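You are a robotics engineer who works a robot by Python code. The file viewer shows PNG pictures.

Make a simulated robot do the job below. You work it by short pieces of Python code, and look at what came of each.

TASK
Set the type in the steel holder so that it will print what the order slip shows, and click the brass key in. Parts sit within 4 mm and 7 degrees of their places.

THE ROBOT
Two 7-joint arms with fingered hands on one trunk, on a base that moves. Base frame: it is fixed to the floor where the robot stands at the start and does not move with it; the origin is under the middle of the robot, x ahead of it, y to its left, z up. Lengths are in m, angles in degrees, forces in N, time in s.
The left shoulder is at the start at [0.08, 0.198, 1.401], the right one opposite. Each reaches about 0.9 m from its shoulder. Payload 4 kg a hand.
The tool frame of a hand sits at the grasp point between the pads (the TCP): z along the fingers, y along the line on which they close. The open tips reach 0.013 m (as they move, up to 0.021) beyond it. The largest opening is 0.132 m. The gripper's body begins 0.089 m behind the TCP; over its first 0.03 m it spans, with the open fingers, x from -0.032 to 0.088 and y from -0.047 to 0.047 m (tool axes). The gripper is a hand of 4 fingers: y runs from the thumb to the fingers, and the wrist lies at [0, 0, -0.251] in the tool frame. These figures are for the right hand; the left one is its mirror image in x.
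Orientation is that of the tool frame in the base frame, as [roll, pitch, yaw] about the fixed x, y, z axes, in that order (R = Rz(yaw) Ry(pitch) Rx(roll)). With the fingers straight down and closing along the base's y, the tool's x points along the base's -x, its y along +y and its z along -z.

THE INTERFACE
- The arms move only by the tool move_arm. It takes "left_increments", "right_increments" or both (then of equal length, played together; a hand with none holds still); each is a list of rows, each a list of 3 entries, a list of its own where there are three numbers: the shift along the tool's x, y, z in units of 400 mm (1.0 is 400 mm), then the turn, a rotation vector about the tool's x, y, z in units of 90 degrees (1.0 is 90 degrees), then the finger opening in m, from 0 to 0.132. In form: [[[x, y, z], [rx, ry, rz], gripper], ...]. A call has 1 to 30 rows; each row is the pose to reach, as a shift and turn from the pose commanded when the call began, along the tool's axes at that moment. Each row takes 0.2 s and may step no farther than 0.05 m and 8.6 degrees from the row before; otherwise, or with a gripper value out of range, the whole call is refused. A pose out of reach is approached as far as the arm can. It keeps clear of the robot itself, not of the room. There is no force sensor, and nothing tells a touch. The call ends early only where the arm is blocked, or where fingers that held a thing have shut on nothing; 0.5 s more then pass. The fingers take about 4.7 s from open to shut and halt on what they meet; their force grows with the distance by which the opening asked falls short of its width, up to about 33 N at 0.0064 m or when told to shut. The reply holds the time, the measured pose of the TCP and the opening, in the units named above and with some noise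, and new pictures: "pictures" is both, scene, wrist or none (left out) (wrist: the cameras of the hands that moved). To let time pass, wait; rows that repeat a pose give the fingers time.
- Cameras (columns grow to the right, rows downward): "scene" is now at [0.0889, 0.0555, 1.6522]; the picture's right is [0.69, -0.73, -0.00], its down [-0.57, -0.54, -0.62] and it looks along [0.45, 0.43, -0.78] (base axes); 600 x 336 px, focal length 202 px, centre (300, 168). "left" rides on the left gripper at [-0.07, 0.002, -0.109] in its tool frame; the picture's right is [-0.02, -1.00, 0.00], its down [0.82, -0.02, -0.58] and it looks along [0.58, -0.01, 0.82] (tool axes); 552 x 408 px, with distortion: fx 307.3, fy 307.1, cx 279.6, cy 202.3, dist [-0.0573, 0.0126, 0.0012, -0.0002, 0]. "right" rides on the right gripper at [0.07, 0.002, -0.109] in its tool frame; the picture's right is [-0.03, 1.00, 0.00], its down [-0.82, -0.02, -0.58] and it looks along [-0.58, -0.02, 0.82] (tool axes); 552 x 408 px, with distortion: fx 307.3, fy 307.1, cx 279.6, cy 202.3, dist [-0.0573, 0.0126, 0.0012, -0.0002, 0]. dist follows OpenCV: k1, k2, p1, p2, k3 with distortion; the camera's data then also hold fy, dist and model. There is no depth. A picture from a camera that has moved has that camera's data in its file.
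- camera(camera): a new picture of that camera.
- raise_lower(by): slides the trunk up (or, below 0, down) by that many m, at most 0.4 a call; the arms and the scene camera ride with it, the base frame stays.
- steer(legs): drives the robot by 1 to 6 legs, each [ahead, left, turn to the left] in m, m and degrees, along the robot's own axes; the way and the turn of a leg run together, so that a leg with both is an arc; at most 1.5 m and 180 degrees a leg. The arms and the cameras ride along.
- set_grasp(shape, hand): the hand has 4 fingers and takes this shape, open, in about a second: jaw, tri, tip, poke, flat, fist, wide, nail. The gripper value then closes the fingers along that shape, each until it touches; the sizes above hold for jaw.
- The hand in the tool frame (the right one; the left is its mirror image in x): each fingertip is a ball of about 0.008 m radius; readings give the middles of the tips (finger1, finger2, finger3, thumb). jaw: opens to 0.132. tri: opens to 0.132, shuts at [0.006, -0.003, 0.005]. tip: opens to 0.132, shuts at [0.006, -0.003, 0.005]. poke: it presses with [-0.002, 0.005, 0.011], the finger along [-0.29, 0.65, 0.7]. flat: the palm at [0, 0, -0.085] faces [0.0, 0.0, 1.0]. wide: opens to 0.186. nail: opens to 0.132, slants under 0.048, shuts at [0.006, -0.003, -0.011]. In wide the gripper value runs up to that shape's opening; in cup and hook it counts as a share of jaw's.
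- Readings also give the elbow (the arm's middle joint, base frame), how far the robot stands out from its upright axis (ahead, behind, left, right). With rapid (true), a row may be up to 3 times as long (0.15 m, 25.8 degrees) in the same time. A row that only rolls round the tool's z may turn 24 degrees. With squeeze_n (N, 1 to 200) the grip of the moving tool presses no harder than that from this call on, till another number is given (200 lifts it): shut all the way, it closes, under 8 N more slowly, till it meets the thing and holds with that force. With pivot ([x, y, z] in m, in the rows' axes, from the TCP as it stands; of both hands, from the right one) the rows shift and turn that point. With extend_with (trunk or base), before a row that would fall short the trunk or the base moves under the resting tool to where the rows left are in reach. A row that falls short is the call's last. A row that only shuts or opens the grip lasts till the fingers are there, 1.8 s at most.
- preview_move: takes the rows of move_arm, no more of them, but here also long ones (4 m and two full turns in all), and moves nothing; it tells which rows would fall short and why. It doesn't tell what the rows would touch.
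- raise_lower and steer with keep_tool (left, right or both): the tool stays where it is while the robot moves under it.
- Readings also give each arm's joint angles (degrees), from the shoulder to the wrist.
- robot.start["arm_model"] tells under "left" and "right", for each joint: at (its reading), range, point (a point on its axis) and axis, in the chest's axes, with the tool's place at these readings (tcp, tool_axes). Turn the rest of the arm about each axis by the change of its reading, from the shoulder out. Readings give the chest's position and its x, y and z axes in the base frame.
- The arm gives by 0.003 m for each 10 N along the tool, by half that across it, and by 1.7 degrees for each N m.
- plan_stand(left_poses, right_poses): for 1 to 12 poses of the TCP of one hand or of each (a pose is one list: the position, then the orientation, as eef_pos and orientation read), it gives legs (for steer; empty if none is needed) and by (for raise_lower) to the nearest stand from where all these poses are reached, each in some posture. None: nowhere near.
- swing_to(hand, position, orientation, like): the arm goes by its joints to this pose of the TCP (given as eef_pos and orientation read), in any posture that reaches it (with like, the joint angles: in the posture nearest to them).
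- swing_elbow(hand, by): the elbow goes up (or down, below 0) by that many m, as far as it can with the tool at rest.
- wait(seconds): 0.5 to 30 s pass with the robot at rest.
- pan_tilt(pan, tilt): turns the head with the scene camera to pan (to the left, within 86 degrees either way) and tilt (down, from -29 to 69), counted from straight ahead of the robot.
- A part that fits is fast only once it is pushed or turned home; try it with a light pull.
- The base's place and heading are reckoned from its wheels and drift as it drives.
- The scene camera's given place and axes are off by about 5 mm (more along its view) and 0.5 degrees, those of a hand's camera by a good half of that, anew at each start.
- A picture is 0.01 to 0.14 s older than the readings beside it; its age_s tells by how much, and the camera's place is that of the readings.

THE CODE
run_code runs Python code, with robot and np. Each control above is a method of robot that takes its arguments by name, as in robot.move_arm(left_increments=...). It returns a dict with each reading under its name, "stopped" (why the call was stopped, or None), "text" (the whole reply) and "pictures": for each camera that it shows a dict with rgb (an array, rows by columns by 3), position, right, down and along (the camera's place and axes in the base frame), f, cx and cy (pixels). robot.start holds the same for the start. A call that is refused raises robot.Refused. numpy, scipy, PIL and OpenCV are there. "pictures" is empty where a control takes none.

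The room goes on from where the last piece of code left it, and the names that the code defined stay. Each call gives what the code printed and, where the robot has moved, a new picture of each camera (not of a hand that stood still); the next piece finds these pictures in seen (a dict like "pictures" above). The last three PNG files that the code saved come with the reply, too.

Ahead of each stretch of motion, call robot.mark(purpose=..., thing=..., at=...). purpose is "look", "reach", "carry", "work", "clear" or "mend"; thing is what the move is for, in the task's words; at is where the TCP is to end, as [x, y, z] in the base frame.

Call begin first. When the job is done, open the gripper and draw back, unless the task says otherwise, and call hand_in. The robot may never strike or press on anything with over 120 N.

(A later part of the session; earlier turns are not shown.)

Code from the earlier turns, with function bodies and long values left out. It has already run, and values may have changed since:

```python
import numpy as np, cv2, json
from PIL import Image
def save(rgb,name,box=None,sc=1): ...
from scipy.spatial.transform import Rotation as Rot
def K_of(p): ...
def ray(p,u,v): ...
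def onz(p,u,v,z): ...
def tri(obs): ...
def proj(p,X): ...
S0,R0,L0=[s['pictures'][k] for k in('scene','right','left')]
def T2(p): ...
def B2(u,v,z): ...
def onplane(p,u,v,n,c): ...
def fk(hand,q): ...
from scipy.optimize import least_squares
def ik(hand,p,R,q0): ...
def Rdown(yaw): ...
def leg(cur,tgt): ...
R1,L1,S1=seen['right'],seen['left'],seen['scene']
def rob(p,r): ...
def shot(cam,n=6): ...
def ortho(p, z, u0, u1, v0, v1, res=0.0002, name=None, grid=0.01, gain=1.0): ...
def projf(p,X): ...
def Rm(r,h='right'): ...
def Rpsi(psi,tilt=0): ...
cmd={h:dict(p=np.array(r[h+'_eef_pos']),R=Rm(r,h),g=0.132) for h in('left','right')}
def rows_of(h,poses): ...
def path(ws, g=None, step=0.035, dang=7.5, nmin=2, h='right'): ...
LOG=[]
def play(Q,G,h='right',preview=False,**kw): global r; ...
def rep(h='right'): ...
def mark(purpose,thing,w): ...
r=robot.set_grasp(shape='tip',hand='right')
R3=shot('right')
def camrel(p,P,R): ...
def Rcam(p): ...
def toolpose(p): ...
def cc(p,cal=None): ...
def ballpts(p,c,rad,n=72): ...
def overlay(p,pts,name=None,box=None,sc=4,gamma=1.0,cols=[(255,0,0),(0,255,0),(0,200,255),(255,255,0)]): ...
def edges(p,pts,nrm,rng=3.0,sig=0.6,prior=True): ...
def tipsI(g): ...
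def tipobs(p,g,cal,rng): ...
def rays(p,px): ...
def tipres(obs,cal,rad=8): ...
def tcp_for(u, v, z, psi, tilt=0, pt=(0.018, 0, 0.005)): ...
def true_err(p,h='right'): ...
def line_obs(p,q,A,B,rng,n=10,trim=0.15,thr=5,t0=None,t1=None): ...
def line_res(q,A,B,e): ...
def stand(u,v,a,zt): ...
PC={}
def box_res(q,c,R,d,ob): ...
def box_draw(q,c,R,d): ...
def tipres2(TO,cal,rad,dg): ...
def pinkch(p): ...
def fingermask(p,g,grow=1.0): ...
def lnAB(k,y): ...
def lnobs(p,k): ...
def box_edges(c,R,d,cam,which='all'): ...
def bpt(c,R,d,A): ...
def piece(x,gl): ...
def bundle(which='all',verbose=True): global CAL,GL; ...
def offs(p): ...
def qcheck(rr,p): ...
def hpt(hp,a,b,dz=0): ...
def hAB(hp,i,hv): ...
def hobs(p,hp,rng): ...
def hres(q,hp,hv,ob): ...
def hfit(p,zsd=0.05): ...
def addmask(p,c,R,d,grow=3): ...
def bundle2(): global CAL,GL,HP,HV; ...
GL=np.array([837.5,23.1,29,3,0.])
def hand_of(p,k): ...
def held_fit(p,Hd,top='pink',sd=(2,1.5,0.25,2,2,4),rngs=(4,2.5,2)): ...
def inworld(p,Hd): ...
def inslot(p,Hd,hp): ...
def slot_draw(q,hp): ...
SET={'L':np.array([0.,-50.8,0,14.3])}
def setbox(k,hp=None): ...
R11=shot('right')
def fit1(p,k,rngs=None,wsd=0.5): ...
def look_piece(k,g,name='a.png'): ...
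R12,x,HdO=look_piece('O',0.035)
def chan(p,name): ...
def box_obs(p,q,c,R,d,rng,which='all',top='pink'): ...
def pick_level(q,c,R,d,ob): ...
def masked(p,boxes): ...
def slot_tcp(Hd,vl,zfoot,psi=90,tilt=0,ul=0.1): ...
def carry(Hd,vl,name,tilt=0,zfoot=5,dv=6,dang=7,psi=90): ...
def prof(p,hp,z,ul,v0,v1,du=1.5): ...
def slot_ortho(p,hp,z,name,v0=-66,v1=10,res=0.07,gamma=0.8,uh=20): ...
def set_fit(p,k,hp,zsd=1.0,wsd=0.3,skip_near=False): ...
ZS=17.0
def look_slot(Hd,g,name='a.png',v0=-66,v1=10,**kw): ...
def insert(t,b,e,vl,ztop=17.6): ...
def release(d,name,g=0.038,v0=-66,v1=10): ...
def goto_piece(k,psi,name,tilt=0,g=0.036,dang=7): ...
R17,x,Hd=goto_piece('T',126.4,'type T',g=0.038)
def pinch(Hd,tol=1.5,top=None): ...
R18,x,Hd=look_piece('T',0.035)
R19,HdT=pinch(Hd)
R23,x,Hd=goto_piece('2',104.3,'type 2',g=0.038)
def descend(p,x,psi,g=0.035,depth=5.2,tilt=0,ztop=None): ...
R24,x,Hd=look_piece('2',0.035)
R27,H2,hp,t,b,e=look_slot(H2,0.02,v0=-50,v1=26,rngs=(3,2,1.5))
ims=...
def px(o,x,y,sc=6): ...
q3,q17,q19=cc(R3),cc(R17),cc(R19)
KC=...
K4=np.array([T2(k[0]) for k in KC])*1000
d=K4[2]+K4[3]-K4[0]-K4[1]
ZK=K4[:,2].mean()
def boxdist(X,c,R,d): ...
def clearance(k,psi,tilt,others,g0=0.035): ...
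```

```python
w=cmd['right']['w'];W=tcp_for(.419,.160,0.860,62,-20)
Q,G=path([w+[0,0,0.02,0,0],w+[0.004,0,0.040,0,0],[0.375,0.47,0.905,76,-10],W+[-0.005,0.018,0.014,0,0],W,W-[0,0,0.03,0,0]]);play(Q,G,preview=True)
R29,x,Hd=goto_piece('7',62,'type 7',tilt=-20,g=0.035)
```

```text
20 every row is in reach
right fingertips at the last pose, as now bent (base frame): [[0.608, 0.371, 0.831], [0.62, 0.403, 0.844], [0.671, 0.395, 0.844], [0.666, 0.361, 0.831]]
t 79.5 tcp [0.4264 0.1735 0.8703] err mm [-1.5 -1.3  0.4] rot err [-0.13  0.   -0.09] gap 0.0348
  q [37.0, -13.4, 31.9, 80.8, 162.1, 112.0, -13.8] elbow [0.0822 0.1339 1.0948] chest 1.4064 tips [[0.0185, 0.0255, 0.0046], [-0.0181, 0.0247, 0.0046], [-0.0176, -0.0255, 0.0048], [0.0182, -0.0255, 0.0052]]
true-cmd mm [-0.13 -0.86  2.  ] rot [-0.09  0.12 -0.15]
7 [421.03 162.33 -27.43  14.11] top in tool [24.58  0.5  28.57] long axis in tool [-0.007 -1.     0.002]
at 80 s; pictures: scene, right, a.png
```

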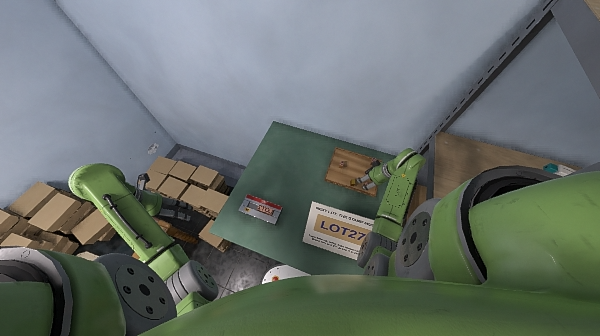

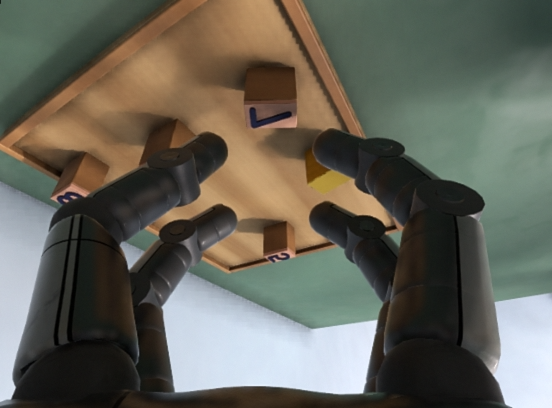

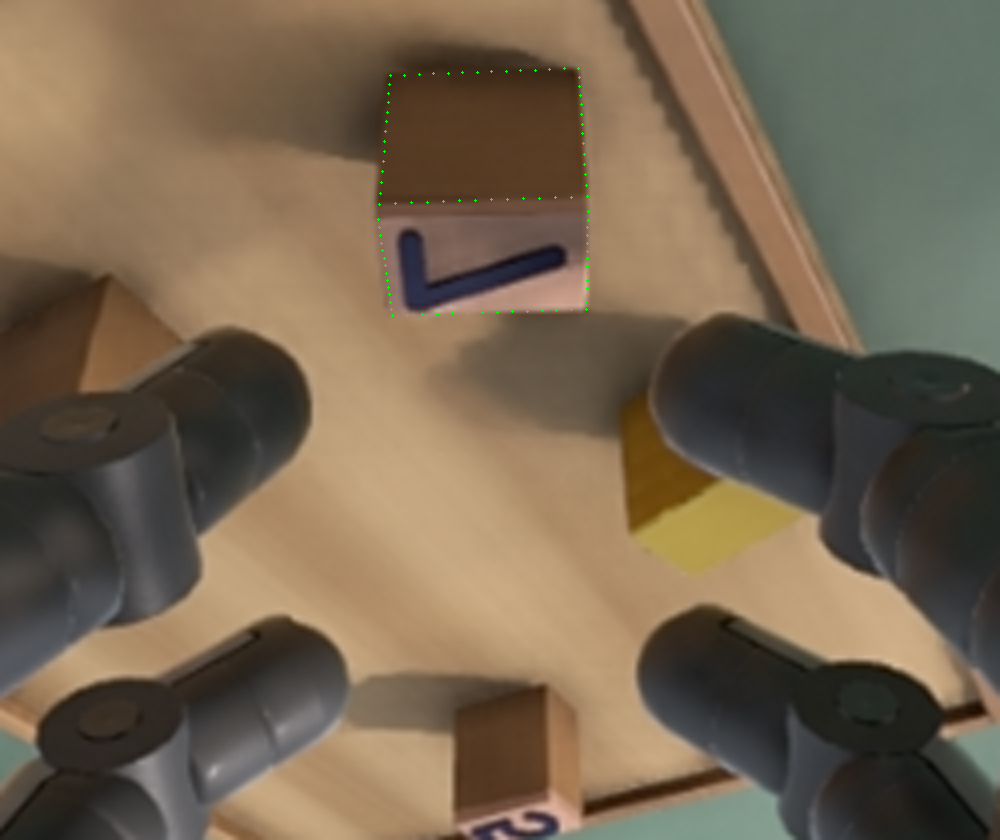

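```python
def fitz(p,k,x):
    q=cc(p);ob=box_obs(p,q,*piece(x,GL),2)
    def f(y):
        gl=GL.copy();gl[0]=y[4];return np.r_[box_res(q,*piece(y[:4],gl),ob)/0.4,(y[3]-x[3])/0.3]
    return least_squares(f,np.r_[x,GL[0]],loss='soft_l1').x
print(fitz(R29,'7',x))
for p,k in((R24,'2'),(R23,'2'),(R18,'T'),(R17,'T'),(R12,'O'),(R11,'O'),(R11,'7'),(R12,'7')):print(k,fitz(p,k,fit1(p,k)[0]).round(2))
x5=fit1(R29,'5')[0];print('5',x5,PC['5'])
gk=GL.copy();gk[0]=ZK;gk[3]=0;gk[2]=27
overlay(R29,[box_draw(cc(R29),*piece(PC[k],GL)) for k in '75PB']+[box_draw(cc(R29),*piece(PC['K'],gk))],'a.png',(40,50,370,280),3,0.8,cols=[(0,255,0)]);
```

```text
[420.5872 161.5605 -27.3245  13.9513 837.7385]
2 [565.83 243.75  14.73  15.62 836.65]
2 [566.41 243.52  15.56  14.84 837.08]
T [421.99 279.01  36.74  16.59 835.71]
T [421.98 279.79  36.78  16.52 836.32]
O [484.97 226.45  70.82  18.29 836.78]
O [483.65 225.08  71.05  18.16 837.04]
7 [418.64 158.31 -28.1   14.1  835.85]
7 [419.77 159.93 -28.06  13.8  836.01]
5 [492.055  295.4573  -0.829   15.0943] [489.1849 292.862    0.2754  14.8316]
at 80 s; pictures: a.png
```

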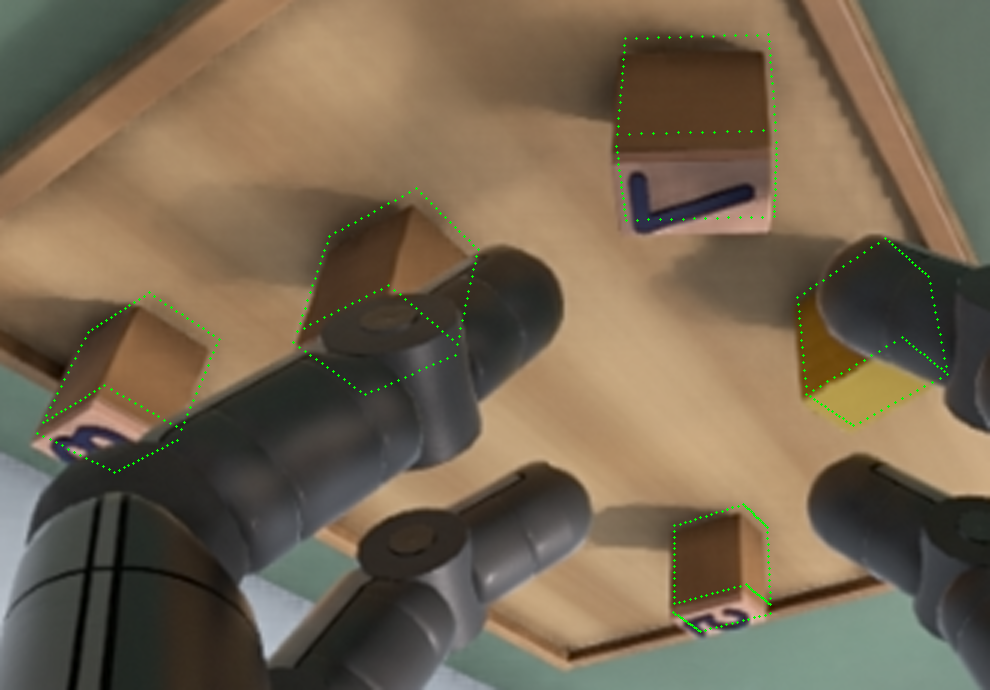

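```python
PC['7']=np.array([420.3,161.1,-27.7,14.0])
descend(R29,PC['7'],62.3,tilt=-20,ztop=837.1)
R30,x,Hd=look_piece('7',0.035)
y=fitz(R30,'7',x);print(y)
gl=GL.copy();gl[0]=0.7*y[4]+0.3*GL[0];xx=0.7*y[:4]+0.3*x
P,R=toolpose(R30);c,Rr,d=piece(xx,gl);Hd=dict(k='7',c=R.T@(c-P),R=R.T@Rr,d=d)
up=Hd['R'][:,2];rel=Hd['c']-np.array([0.018,0.0003,0.005]);print('depth',rel@up*1000,(rel-(rel@up)*up)*1000)
if 3.8<rel@up*1000<7 and not r['stopped']: R31,Hd7=pinch(Hd)
```

```text
t 80.8 tcp [0.4276 0.1743 0.8416] err mm [-0.6 -1.   0.4] rot err [-0.06  0.06  0.11] gap 0.0348
  q [36.8, -11.7, 28.3, 79.4, 164.3, 107.6, -12.3] elbow [0.0792 0.1364 1.0824] chest 1.3982 tips [[0.0185, 0.0255, 0.0046], [-0.0181, 0.0247, 0.0046], [-0.0176, -0.0255, 0.0048], [0.0182, -0.0255, 0.0052]]
true-cmd mm [-1.23  1.44  1.85] rot [-0.1   0.16  0.03]
7 [419.79 163.46 -28.07  14.08] top in tool [16.45  0.19  0.92] long axis in tool [ 0.004 -1.    -0.003]
[419.0122 161.8563 -28.1085  13.6812 838.3547]
depth 5.578726548524246 [ 1.1034 -0.1578 -0.3998]
lateral [ 1.1  -0.16 -0.4 ] depth 5.58
t 82.0 tcp [0.4277 0.1742 0.8416] err mm [-0.6 -1.1  0.4] rot err [-0.06  0.06  0.11] gap 0.0181
  q [36.8, -11.7, 28.3, 79.5, 164.3, 107.6, -12.3] elbow [0.0792 0.1364 1.0824] chest 1.3982 tips [[0.0177, 0.0183, 0.0051], [-0.0176, 0.006, 0.0012], [-0.0183, -0.0055, 0.0009], [0.0187, -0.0165, 0.0046]]
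held shift [-0.48  0.17 -0.23  0.03  0.52  0.08  0.05  0.21] rms 0.33 in tool [16.73  0.57 -0.87] dims [23.61 13.85 28.72  2.8  -0.11]
at 82 s; pictures: scene, right, a.png, b.png
```

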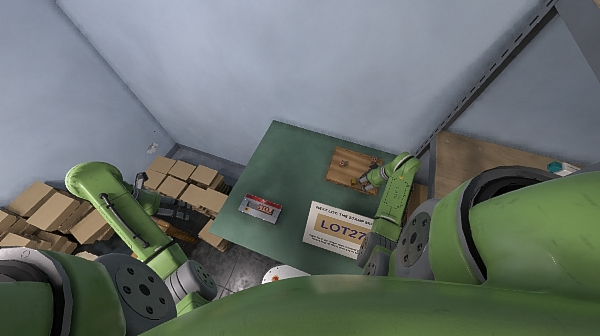

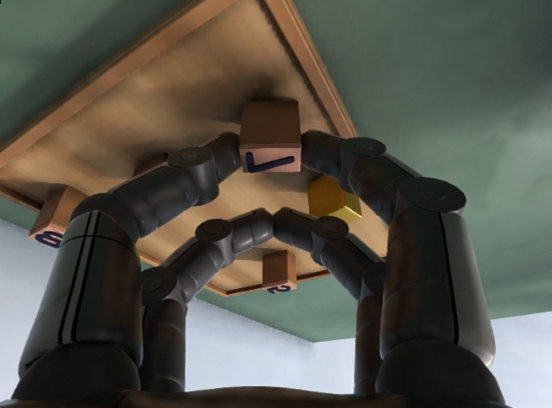

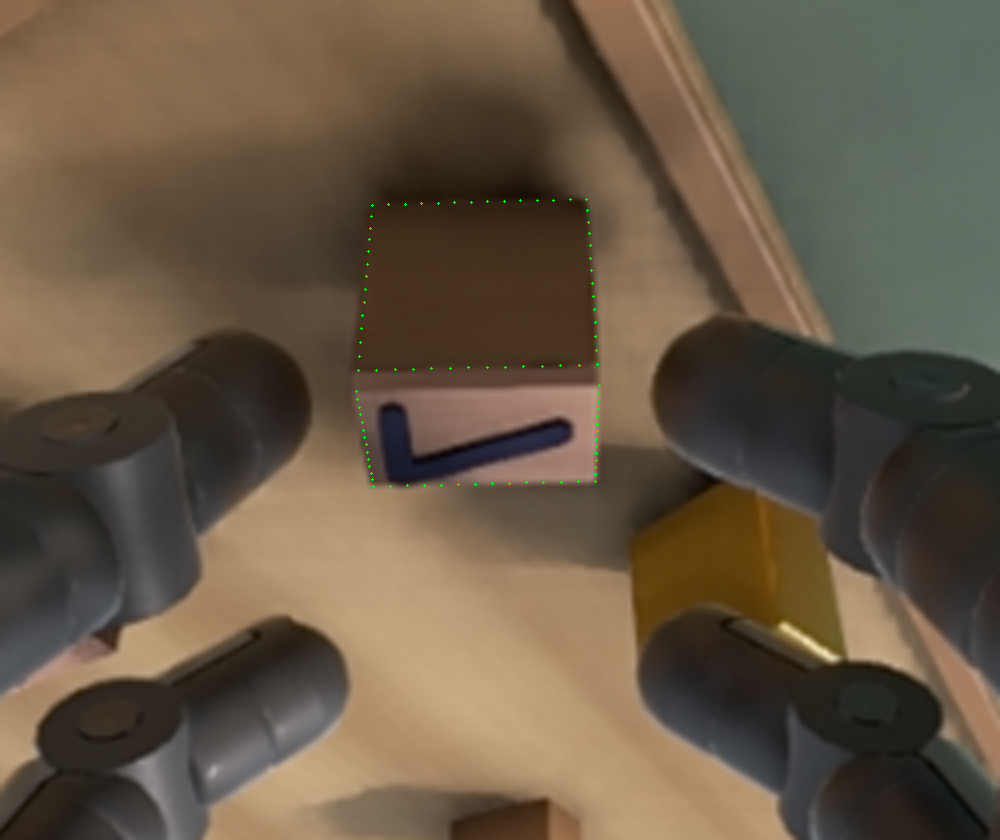

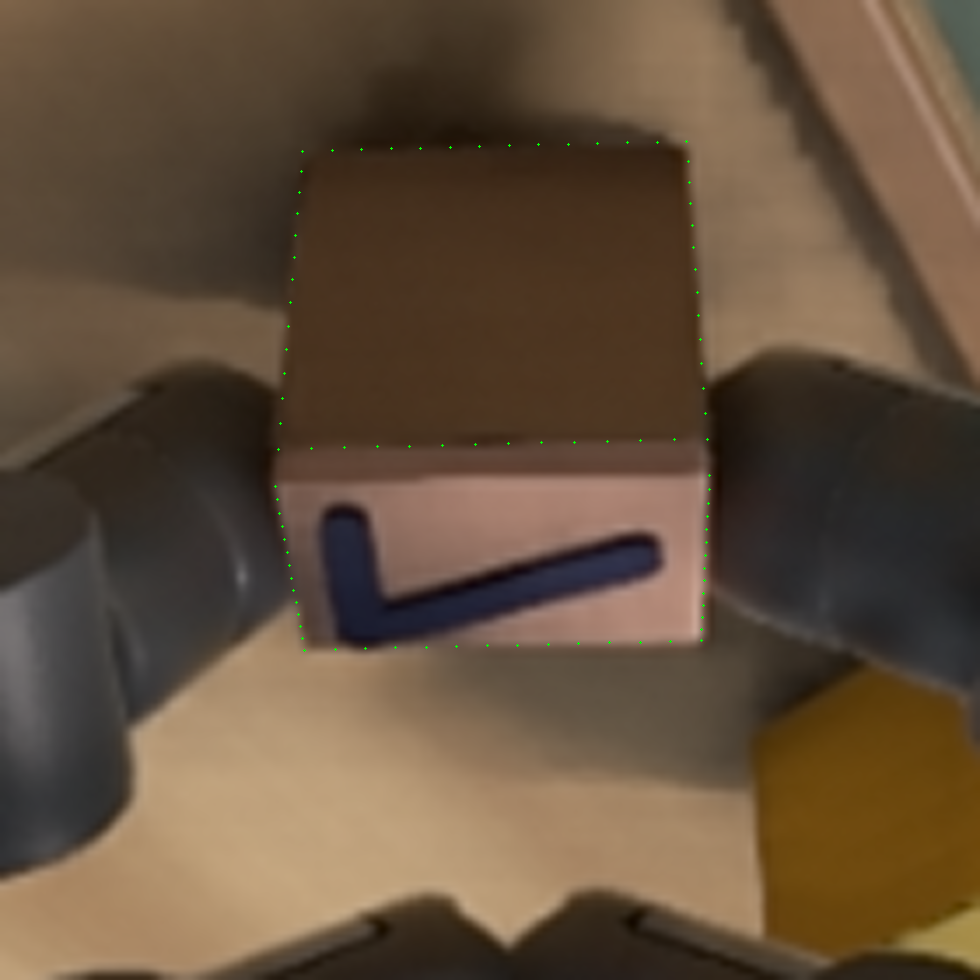

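```python
w=cmd['right']['w'];W=slot_tcp(Hd7,21.7,5,90,-20)
Q,G=path([w+[0,0,0.02,0,0],w+[-0.002,0.002,0.046,0,0],[0.385,0.465,0.912,76,-20],W+[0.004,0.001,0.03,0,0],W,slot_tcp(Hd7,15.7,-13,90,-20)])
x=robot.preview_move(right_increments=rows_of('right',[(B2(*q[:3]),Rpsi(q[3],q[4]),g) for q,g in zip(Q,G)]));print(x['text'])
if 'every row is in reach' in x['text']:
    OFH=np.array([-0.0012,-0.001,0.0012,0,0])
    carry(Hd7,15.7,'type 7',tilt=-20)
    R32,H2,hp,t,b,e=look_slot(Hd7,0.02,v0=-20,v1=56,rngs=(3,2,1.5))
```

```text
every row is in reach
right fingertips at the last pose, as now bent (base frame): [[0.24, 0.672, 0.833], [0.241, 0.707, 0.849], [0.253, 0.711, 0.849], [0.274, 0.683, 0.833]]
t 87.9 tcp [0.1549 0.5997 0.8615] err mm [-1.6  0.5  1.9] rot err [-0.07  0.1  -0.19] gap 0.0169
  q [-41.7, -2.7, 23.5, 78.2, 157.2, 95.8, 42.7] elbow [0.06   0.2189 1.0846] chest 1.3988 tips [[0.0188, 0.0197, 0.0054], [-0.018, 0.0112, 0.0019], [-0.0179, -0.0113, 0.0043], [0.0187, -0.0165, 0.0046]]
true-cmd mm [-0.48  0.91  0.74] rot [ 0.13  0.3  -0.18]
held shift [ 0.46  0.2   0.1   0.06  0.23  0.42 -0.02 -0.06] rms 0.44 in tool [17.19  0.78 -0.78] dims [23.56 13.84 28.72  2.8  -0.11]
holder [155.17 561.64   0.22 822.23] rms 0.16 [0, 1, 2, 3, 5]
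in slot: top [ 0.26 22.08 33.03] foot [ 0.36 21.6   4.32] rpy [-0.96 -0.2  -0.91]
at 88 s; pictures: scene, right, a.png, b.png
```

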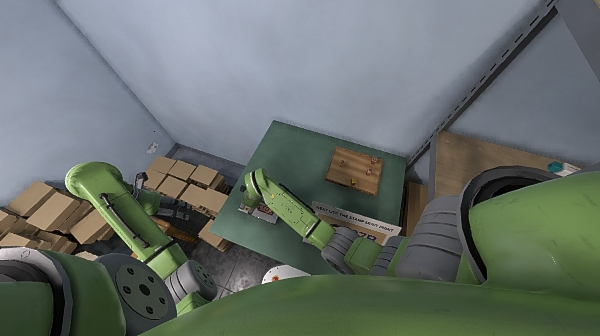

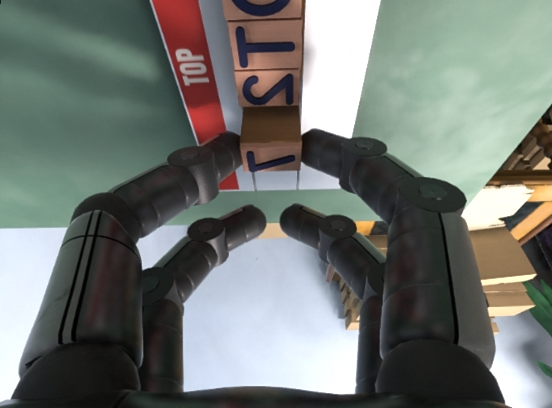

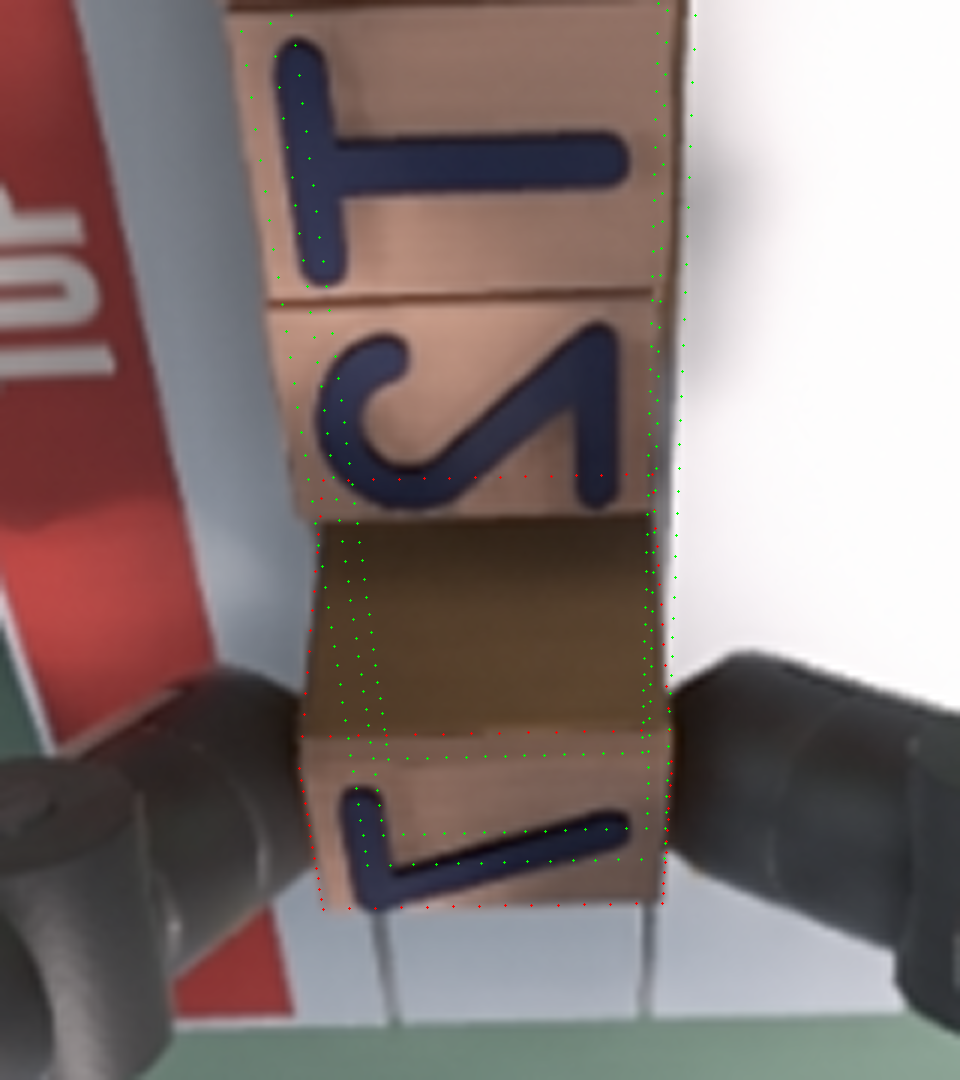

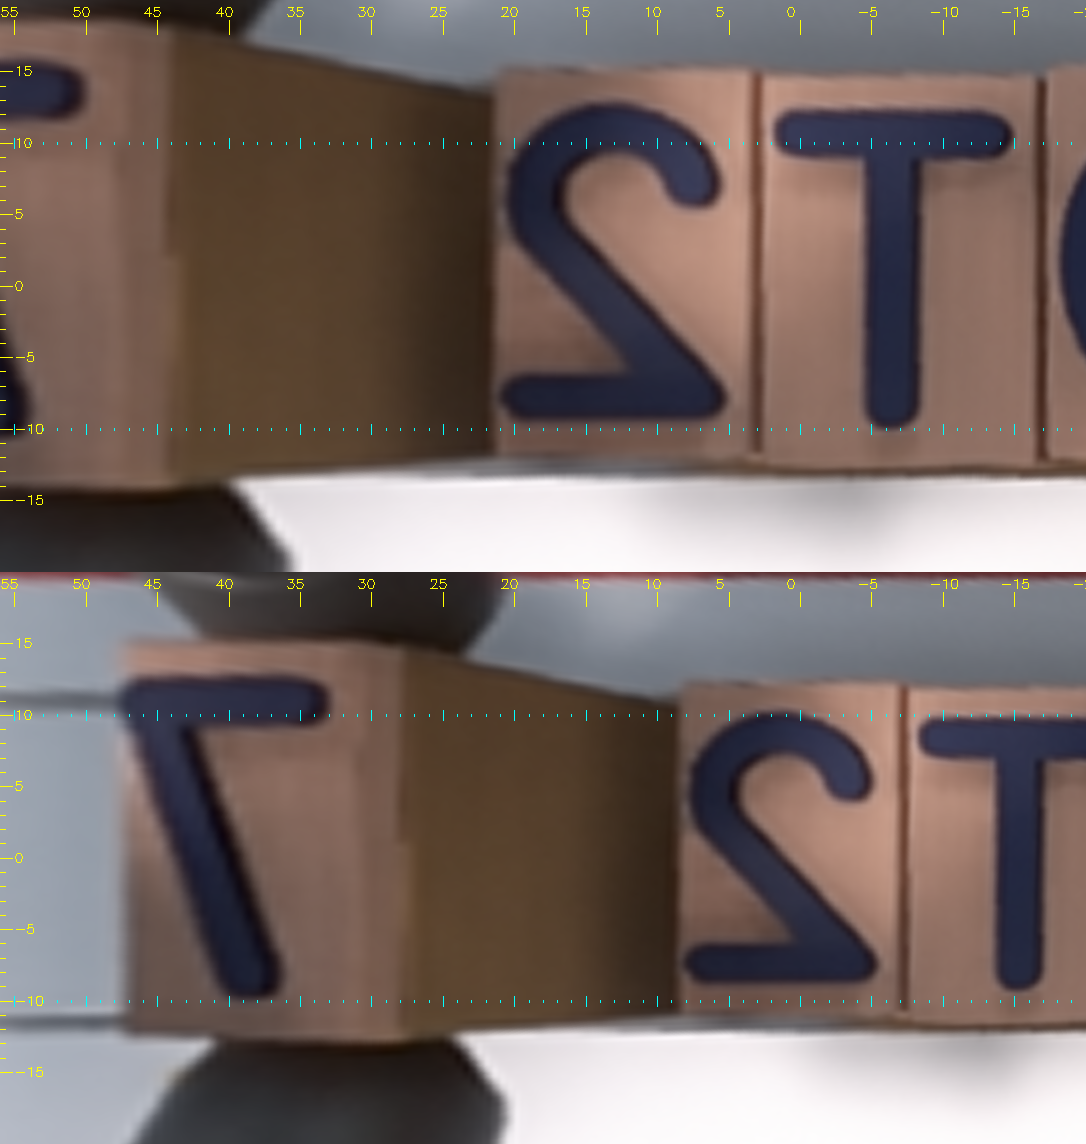

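```python
insert(t,b,e*0.7,16.9,ztop=16.6)
R33,H2,hp,t,b,e=look_slot(H2,0.02,v0=-30,v1=46,rngs=(3,2,1.5))
```

```text
t 89.1 tcp [0.1564 0.5947 0.8452] err mm [-0.1  0.4  2. ] rot err [0.01 0.3  0.04] gap 0.0169
  q [-41.3, -2.7, 22.0, 77.3, 158.8, 92.8, 42.8] elbow [0.0602 0.2181 1.0857] chest 1.3989 tips [[0.0188, 0.0197, 0.0054], [-0.018, 0.0112, 0.0019], [-0.0179, -0.0113, 0.0043], [0.0187, -0.0165, 0.0046]]
true-cmd mm [-1.83  0.93  2.6 ] rot [ 0.06  0.28 -0.04]
held shift [-0.07  0.15 -0.04 -0.61 -0.06 -0.44 -0.02  0.03] rms 0.55 in tool [17.12  0.92 -0.81] dims [23.59 13.81 28.72  2.8  -0.11]
holder [153.52 561.67   0.19 823.11] rms 0.14 [0, 1, 2, 5, 7, 10]
in slot: top [ 0.46 17.18 17.64] foot [  0.3   16.74 -11.08] rpy [-0.89  0.34  0.27]
at 89 s; pictures: scene, right, a.png, b.png
```

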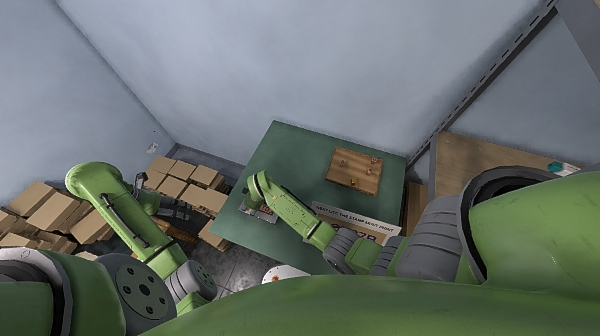

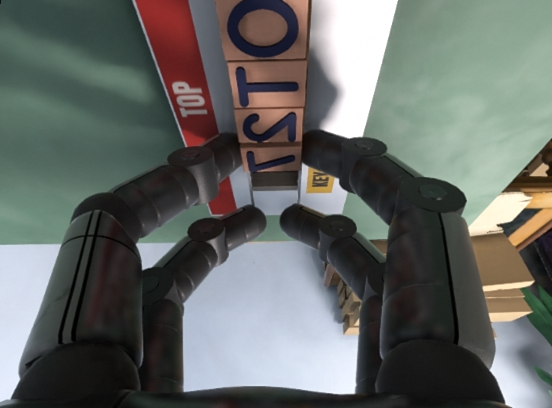

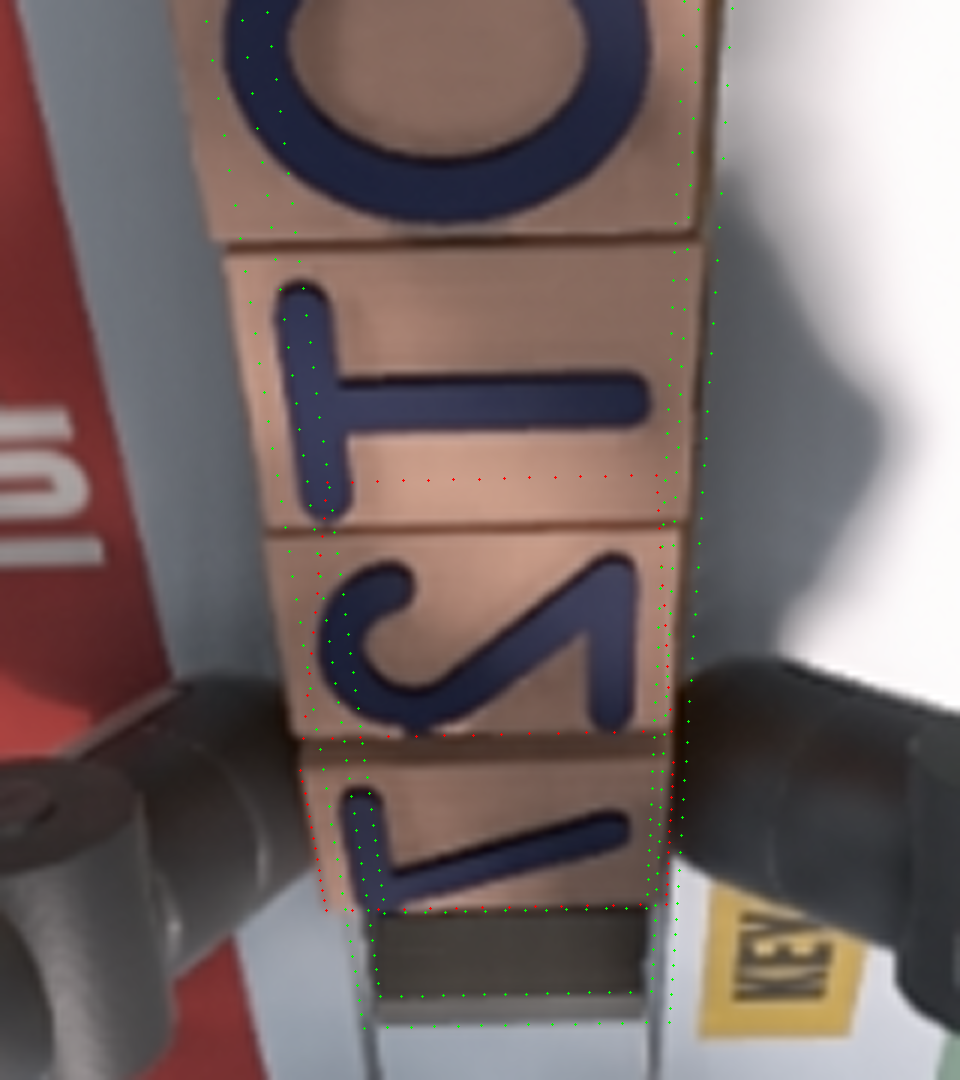

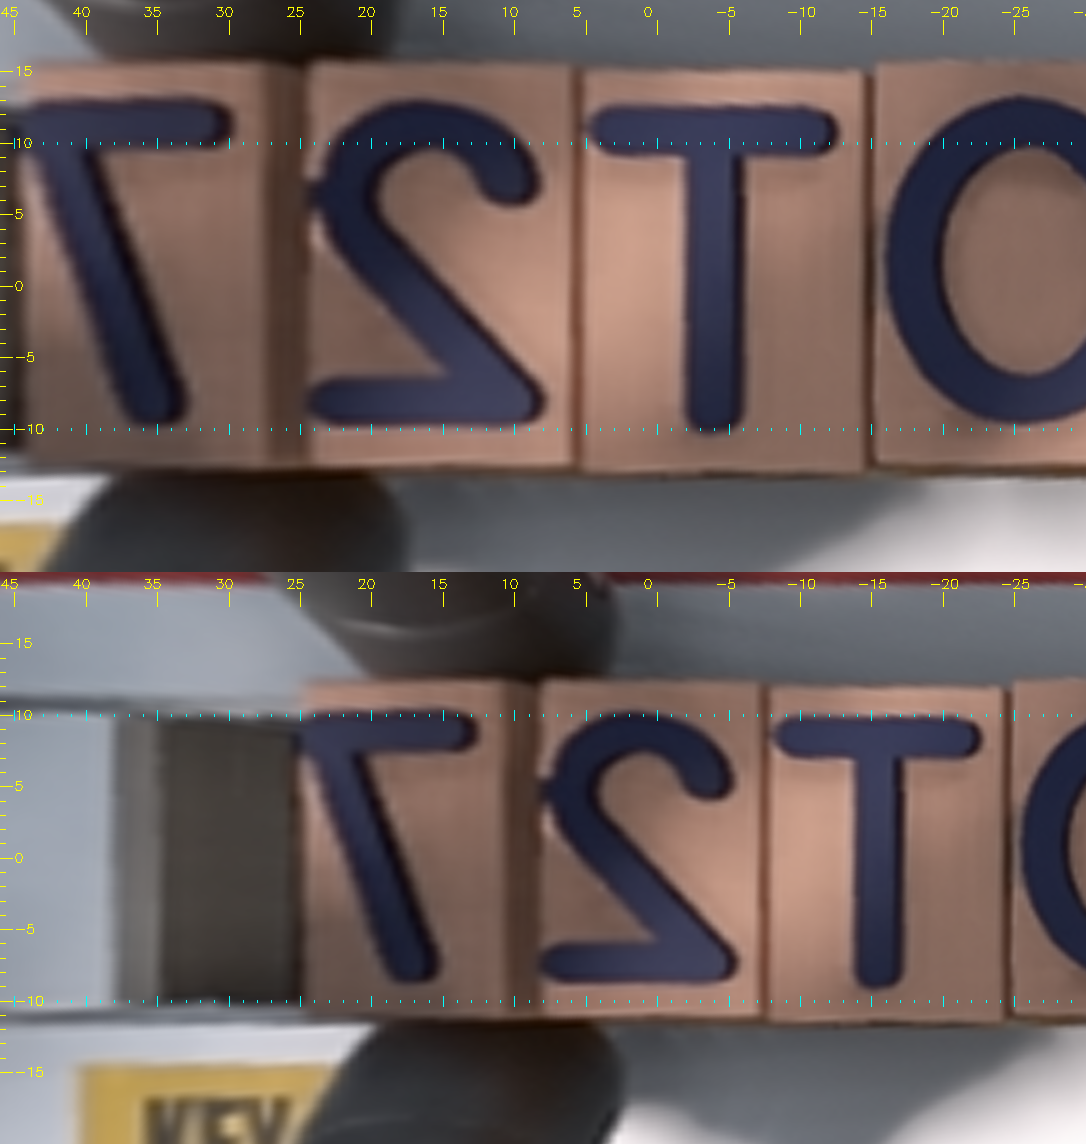

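```python
SET['7']=np.array([0.5,15.9,0,14.0])
R34,hp34=release([0,-1.3,-0.5],'type 7',v0=-30,v1=46)
```

```text
t 89.6 tcp [0.1564 0.5945 0.8451] err mm [-0.1  1.5  2.4] rot err [0.01 0.2  0.04] gap 0.0169
  q [-41.3, -2.8, 22.0, 77.3, 158.8, 92.8, 42.8] elbow [0.0602 0.2181 1.0857] chest 1.3989 tips [[0.0188, 0.0197, 0.0054], [-0.018, 0.0112, 0.0019], [-0.0179, -0.0113, 0.0043], [0.0187, -0.0165, 0.0046]]
t 91.1 tcp [0.1559 0.5934 0.8449] err mm [-0.5  0.4  2.2] rot err [-0.09  0.3   0.04] gap 0.0426
  q [-41.2, -2.9, 22.0, 77.4, 158.9, 92.9, 42.7] elbow [0.0586 0.2148 1.0818] chest 1.3988 tips [[0.018, 0.0302, 0.0044], [-0.0183, 0.0237, 0.0049], [-0.0177, -0.0241, 0.0055], [0.0182, -0.0299, 0.0052]]
true-cmd mm [0.09 0.91 1.8 ] rot [-0.04  0.34 -0.05]
holder [155.21 561.69   0.26 822.49] rms 0.14 [0, 1, 2, 5, 7, 8, 10]
at 91 s; pictures: scene, right, b.png
```

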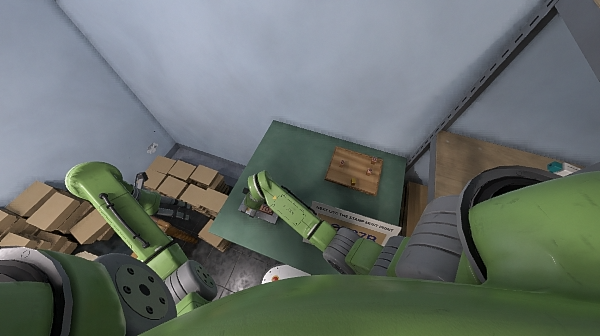

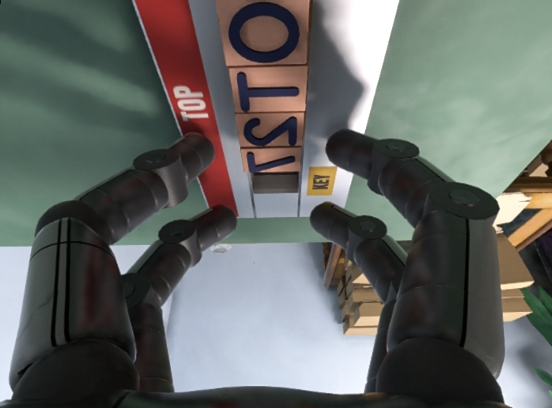

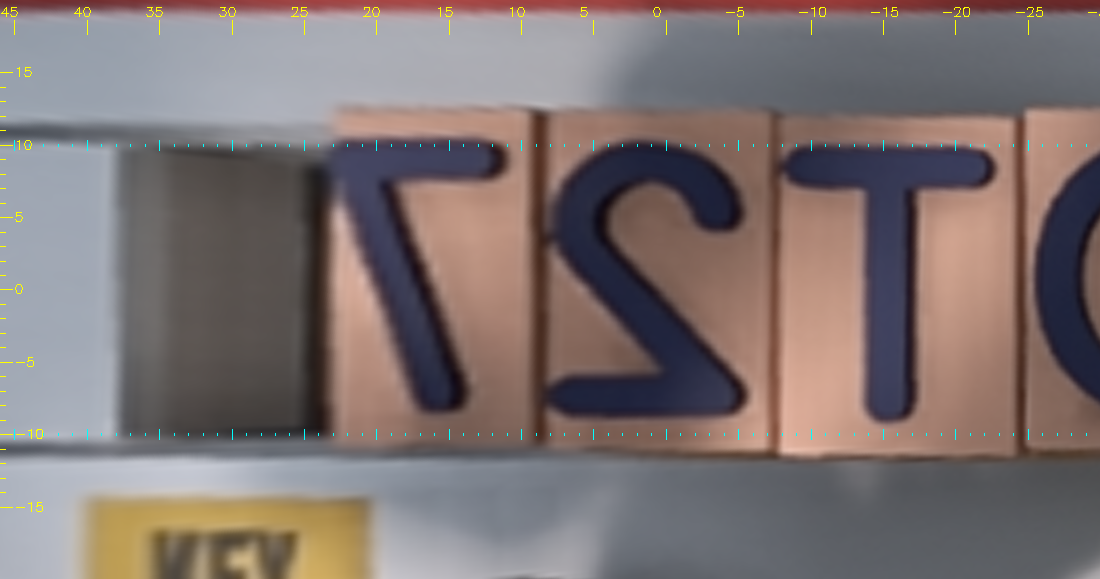

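```python
PC['B']=np.array([560.3,153.3,181.5,17.3])
w=cmd['right']['w'];W=tcp_for(.560,.153,0.860,-88.5,0)
Q,G=path([w+[0,0,0.02,0,0],w+[0.004,0,0.040,0,0],[0.375,0.47,0.905,0,-10],W+[-0.005,0.018,0.014,0,0],W,W-[0,0,0.03,0,0]],dang=8.3);play(Q,G,preview=True)
R35,x,Hd=goto_piece('B',-88.5,'type B',g=0.038,dang=8.3)
```

```text
28 every row is in reach
right fingertips at the last pose, as now bent (base frame): [[0.804, 0.415, 0.831], [0.81, 0.379, 0.831], [0.765, 0.362, 0.831], [0.747, 0.394, 0.831]]
STOPPED stopped in row 2 (right hand): the held thing left the tool; the commanded pose is now the measured one t: 91.7
left_eef_pos: [0.0222, 0.8168, 1.0087]
left_orientation: [-179.9, -0.2, -131.3]
left_finger_gap: 0.1315
left_shape: jaw
left_fingertips: [[-0.0181, 0.0734, 0.005], [0.0179, 0.0742, 0.0044], [0.0179, -0.0746, 0.0054], [-0.0173, -0.0742, 0.0046]]
left_joint angles: [34.8, -36.8, 80.0, 71.6, 64.6, -153.3, 119.8]
left_elbow: [-0.0134, 0.527, 1.1649]
right_eef_pos: [0.2542, 0.6937, 0.8589]
right_orientation: [180.0, 20.0, -70.9]
right_finger_gap: 0.0359
right_shape: tip
right_fingertips: [[0.0187, 0.026, 0.0061], [-0.0183, 0.0237, 0.0049], [-0.0185, -0.025, 0.0048], [0.0182, -0.0265, 0.0062]]
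right_joint angles: [-41.2, -3.7, 23.6, 79.0, 157.5, 95.9, 41.7]
right_elbow: [0.2798, 0.3045, 1.0844]
right joints allow a turn about the tool's z of: [130.0, -210.0]
trunk travel left (down, up): [-0.808, 0.032]
robot x, y, heading: [0.0793, 0.2968, 48.4]
stands out: [0.476, 0.275, 0.472, 0.292]
chest position: [0.0798, 0.2975, 1.3988]
chest axes: [[0.6595, 0.7517, -0.0013], [-0.7517, 0.6595, -0.0009], [0.0002, 0.0016, 1.0]]
head pan, tilt: [-10.0, 60.0]
stopped in row 2 (right hand): the held thing left the tool; the commanded pose is now the measured one
t 91.7 tcp [0.1564 0.5927 0.8589] err mm [-406.2  455.9   -5.1] rot err [ -31.1    -0.24 -176.39] gap 0.0359
  q [-41.2, -3.7, 23.6, 79.0, 157.5, 95.9, 41.7] elbow [0.0571 0.2155 1.0844] chest 1.3988 tips [[0.0187, 0.026, 0.0061], [-0.0183, 0.0237, 0.0049], [-0.0185, -0.025, 0.0048], [0.0182, -0.0265, 0.0062]]
true-cmd mm [-406.24  457.34   -4.32] rot [ -30.68   -0.49 -176.48]
B [560.3 153.3 181.5  17.3] top in tool [ 427.03 -399.34 -127.45] long axis in tool [ 0.014  1.    -0.008]
at 92 s; pictures: scene, right, a.png
```

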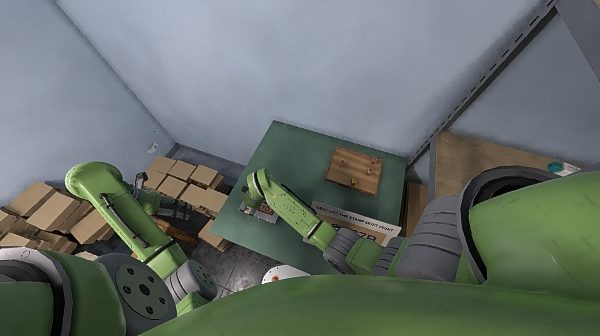

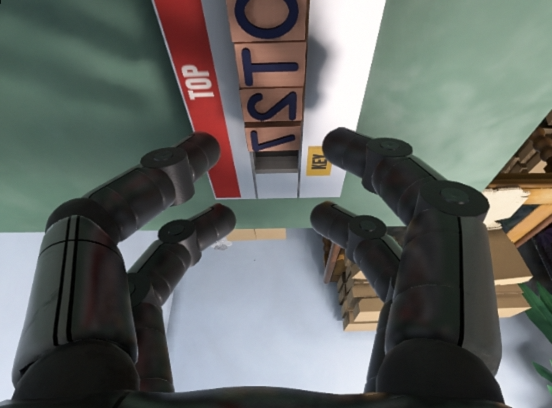

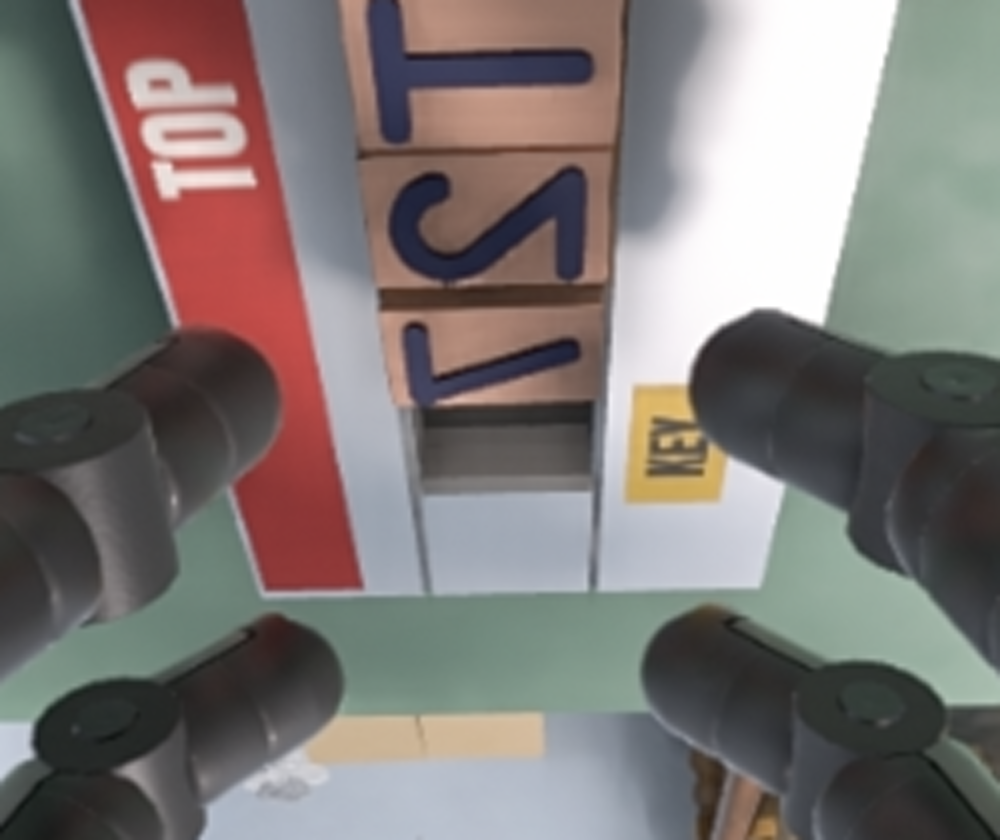

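```python
pm=masked(R35,[setbox(k) for k in SET]);hp35,hob,rms=hfit(pm,2);print(hp35,rms)
Image.fromarray(np.vstack([slot_ortho(R34,hp34,ZS,None,-30,46),slot_ortho(R35,hp35,ZS,None,-30,46)])).save('b.png')
print(LOG[-2][2]['text'])
P,R=toolpose(R35);print(T2(P),T2(r['right_eef_pos']))
```

```text
[154.5231 561.977    0.1967 823.3453] 0.13941938022100864
t: 91.1
left_eef_pos: [0.0223, 0.8168, 1.0087]
left_orientation: [-179.9, -0.2, -131.3]
left_finger_gap: 0.1315
left_shape: jaw
left_fingertips: [[-0.0181, 0.0734, 0.005], [0.0179, 0.0742, 0.0044], [0.0179, -0.0746, 0.0054], [-0.0173, -0.0742, 0.0046]]
left_joint angles: [34.8, -36.7, 79.9, 71.6, 64.6, -153.3, 119.8]
left_elbow: [-0.0134, 0.527, 1.1649]
right_eef_pos: [0.2536, 0.6942, 0.8449]
right_orientation: [179.9, 19.7, -70.9]
right_finger_gap: 0.0426
right_shape: tip
right_fingertips: [[0.018, 0.0302, 0.0044], [-0.0183, 0.0237, 0.0049], [-0.0177, -0.0241, 0.0055], [0.0182, -0.0299, 0.0052]]
right_joint angles: [-41.2, -2.9, 22.0, 77.4, 158.9, 92.9, 42.7]
right_elbow: [0.2814, 0.3043, 1.0818]
right joints allow a turn about the tool's z of: [130.0, -210.0]
trunk travel left (down, up): [-0.808, 0.032]
robot x, y, heading: [0.0793, 0.2968, 48.4]
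stands out: [0.476, 0.275, 0.472, 0.292]
chest position: [0.0799, 0.2974, 1.3988]
chest axes: [[0.6595, 0.7517, -0.0013], [-0.7517, 0.6595, -0.0009], [0.0002, 0.0015, 1.0]]
head pan, tilt: [-10.0, 60.0]
[0.1563 0.5942 0.8597] [0.1564 0.5927 0.8589]
at 92 s; pictures: b.png
```

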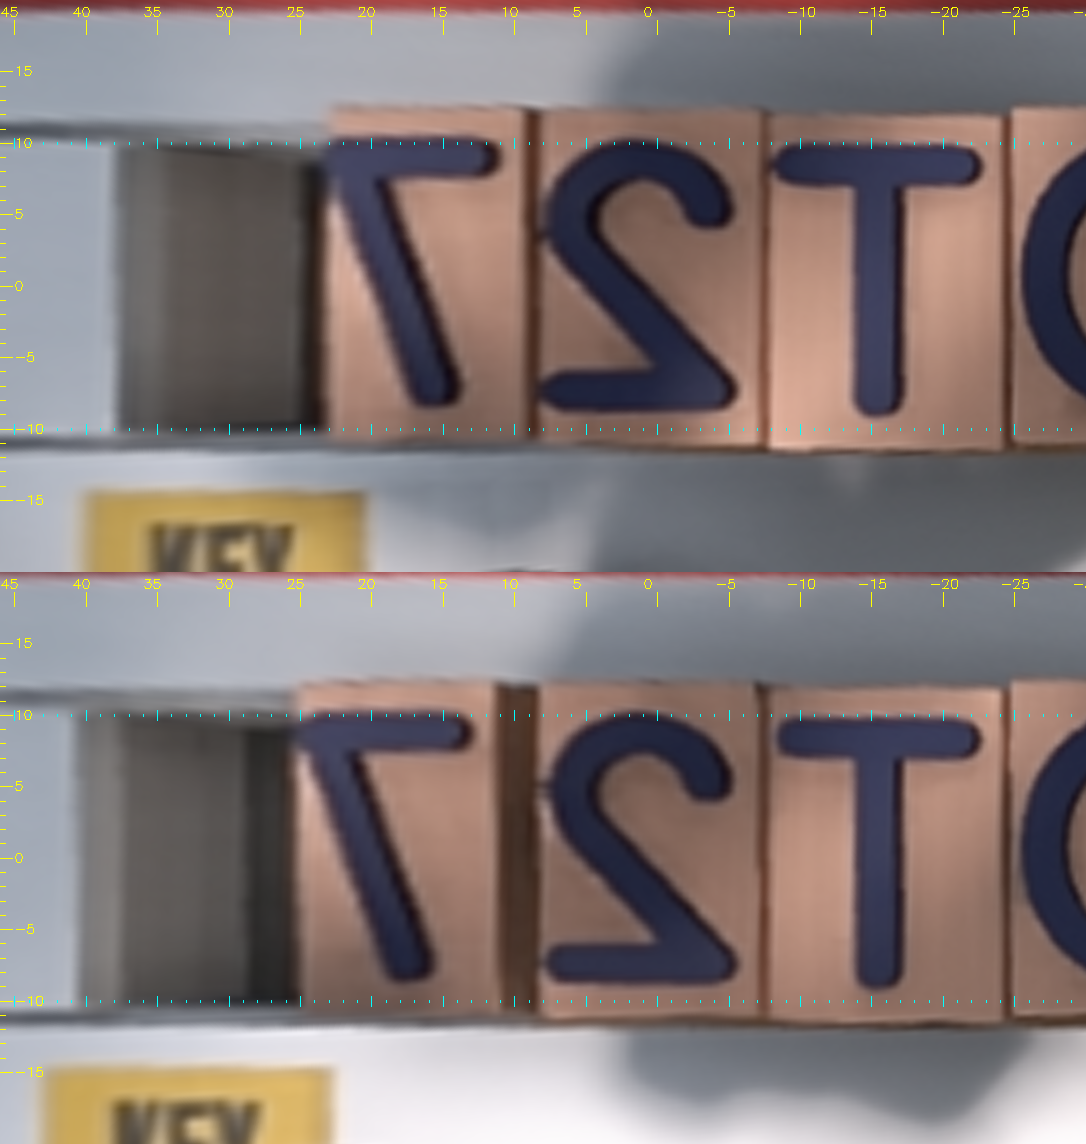

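```python
def resync(p):
    P,R=toolpose(p);Rr=Rot.from_matrix(np.stack([R,Rm(r)])).mean().as_matrix();w=cmd['right']['w']
    a=least_squares(lambda a:Rot.from_matrix(Rpsi(*a).T@Rr).as_rotvec(),[90,-10]).x
    P=0.4*P+0.6*np.array(r['right_eef_pos'])
    cmd['right'].update(p=P,R=Rr,w=np.r_[T2(P),a]);print(cmd['right']['w'])
resync(R35)
OFT=np.array([0,0,0.0005,0,0])
def goto_piece(k,psi,name,tilt=0,g=0.036,dang=7,lift=0.04,look=True):
    w=cmd['right']['w'];x=PC[k]
    W=tcp_for(x[0]/1000,x[1]/1000,0.860,psi,tilt)-OFT
    mark('reach',name,tcp_for(x[0]/1000,x[1]/1000,0.832,psi,tilt))
    Q,G=path([w+[0,0,lift/2,0,0],w+[0.004,0,lift,0,0],[0.375,0.47,0.905,0.5*(w[3]+psi),0.5*(w[4]+tilt)],W+[-0.005,0.018,0.014,0,0],W],g=g,step=0.035,dang=dang)
    play(Q,G)
    if look:return look_piece(k,g)
R36,x,Hd=goto_piece('B',-88.5,'type B',g=0.038,dang=8.3,lift=0.024)
```

```text
[  0.1563   0.5933   0.8592  90.5952 -19.8635]
t 98.4 tcp [0.5601 0.1369 0.8646] err mm [-0.7  1.6  0.1] rot err [ 0.1  0.1 -0.1] gap 0.0386
  q [30.7, 31.1, 7.7, 52.3, 144.2, 111.1, 141.9] elbow [0.2543 0.1351 1.1478] chest 1.398 tips [[0.0182, 0.0266, 0.005], [-0.0176, 0.026, 0.0047], [-0.0175, -0.0271, 0.0046], [0.0176, -0.0272, 0.0059]]
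true-cmd mm [-0.92  1.7  -0.98] rot [ 0.19  0.32 -0.03]
B [560.24 152.53 180.81  17.36] top in tool [15.36  0.89 26.98] long axis in tool [ 0.012 -1.     0.003]
at 98 s; pictures: scene, right, a.png
```

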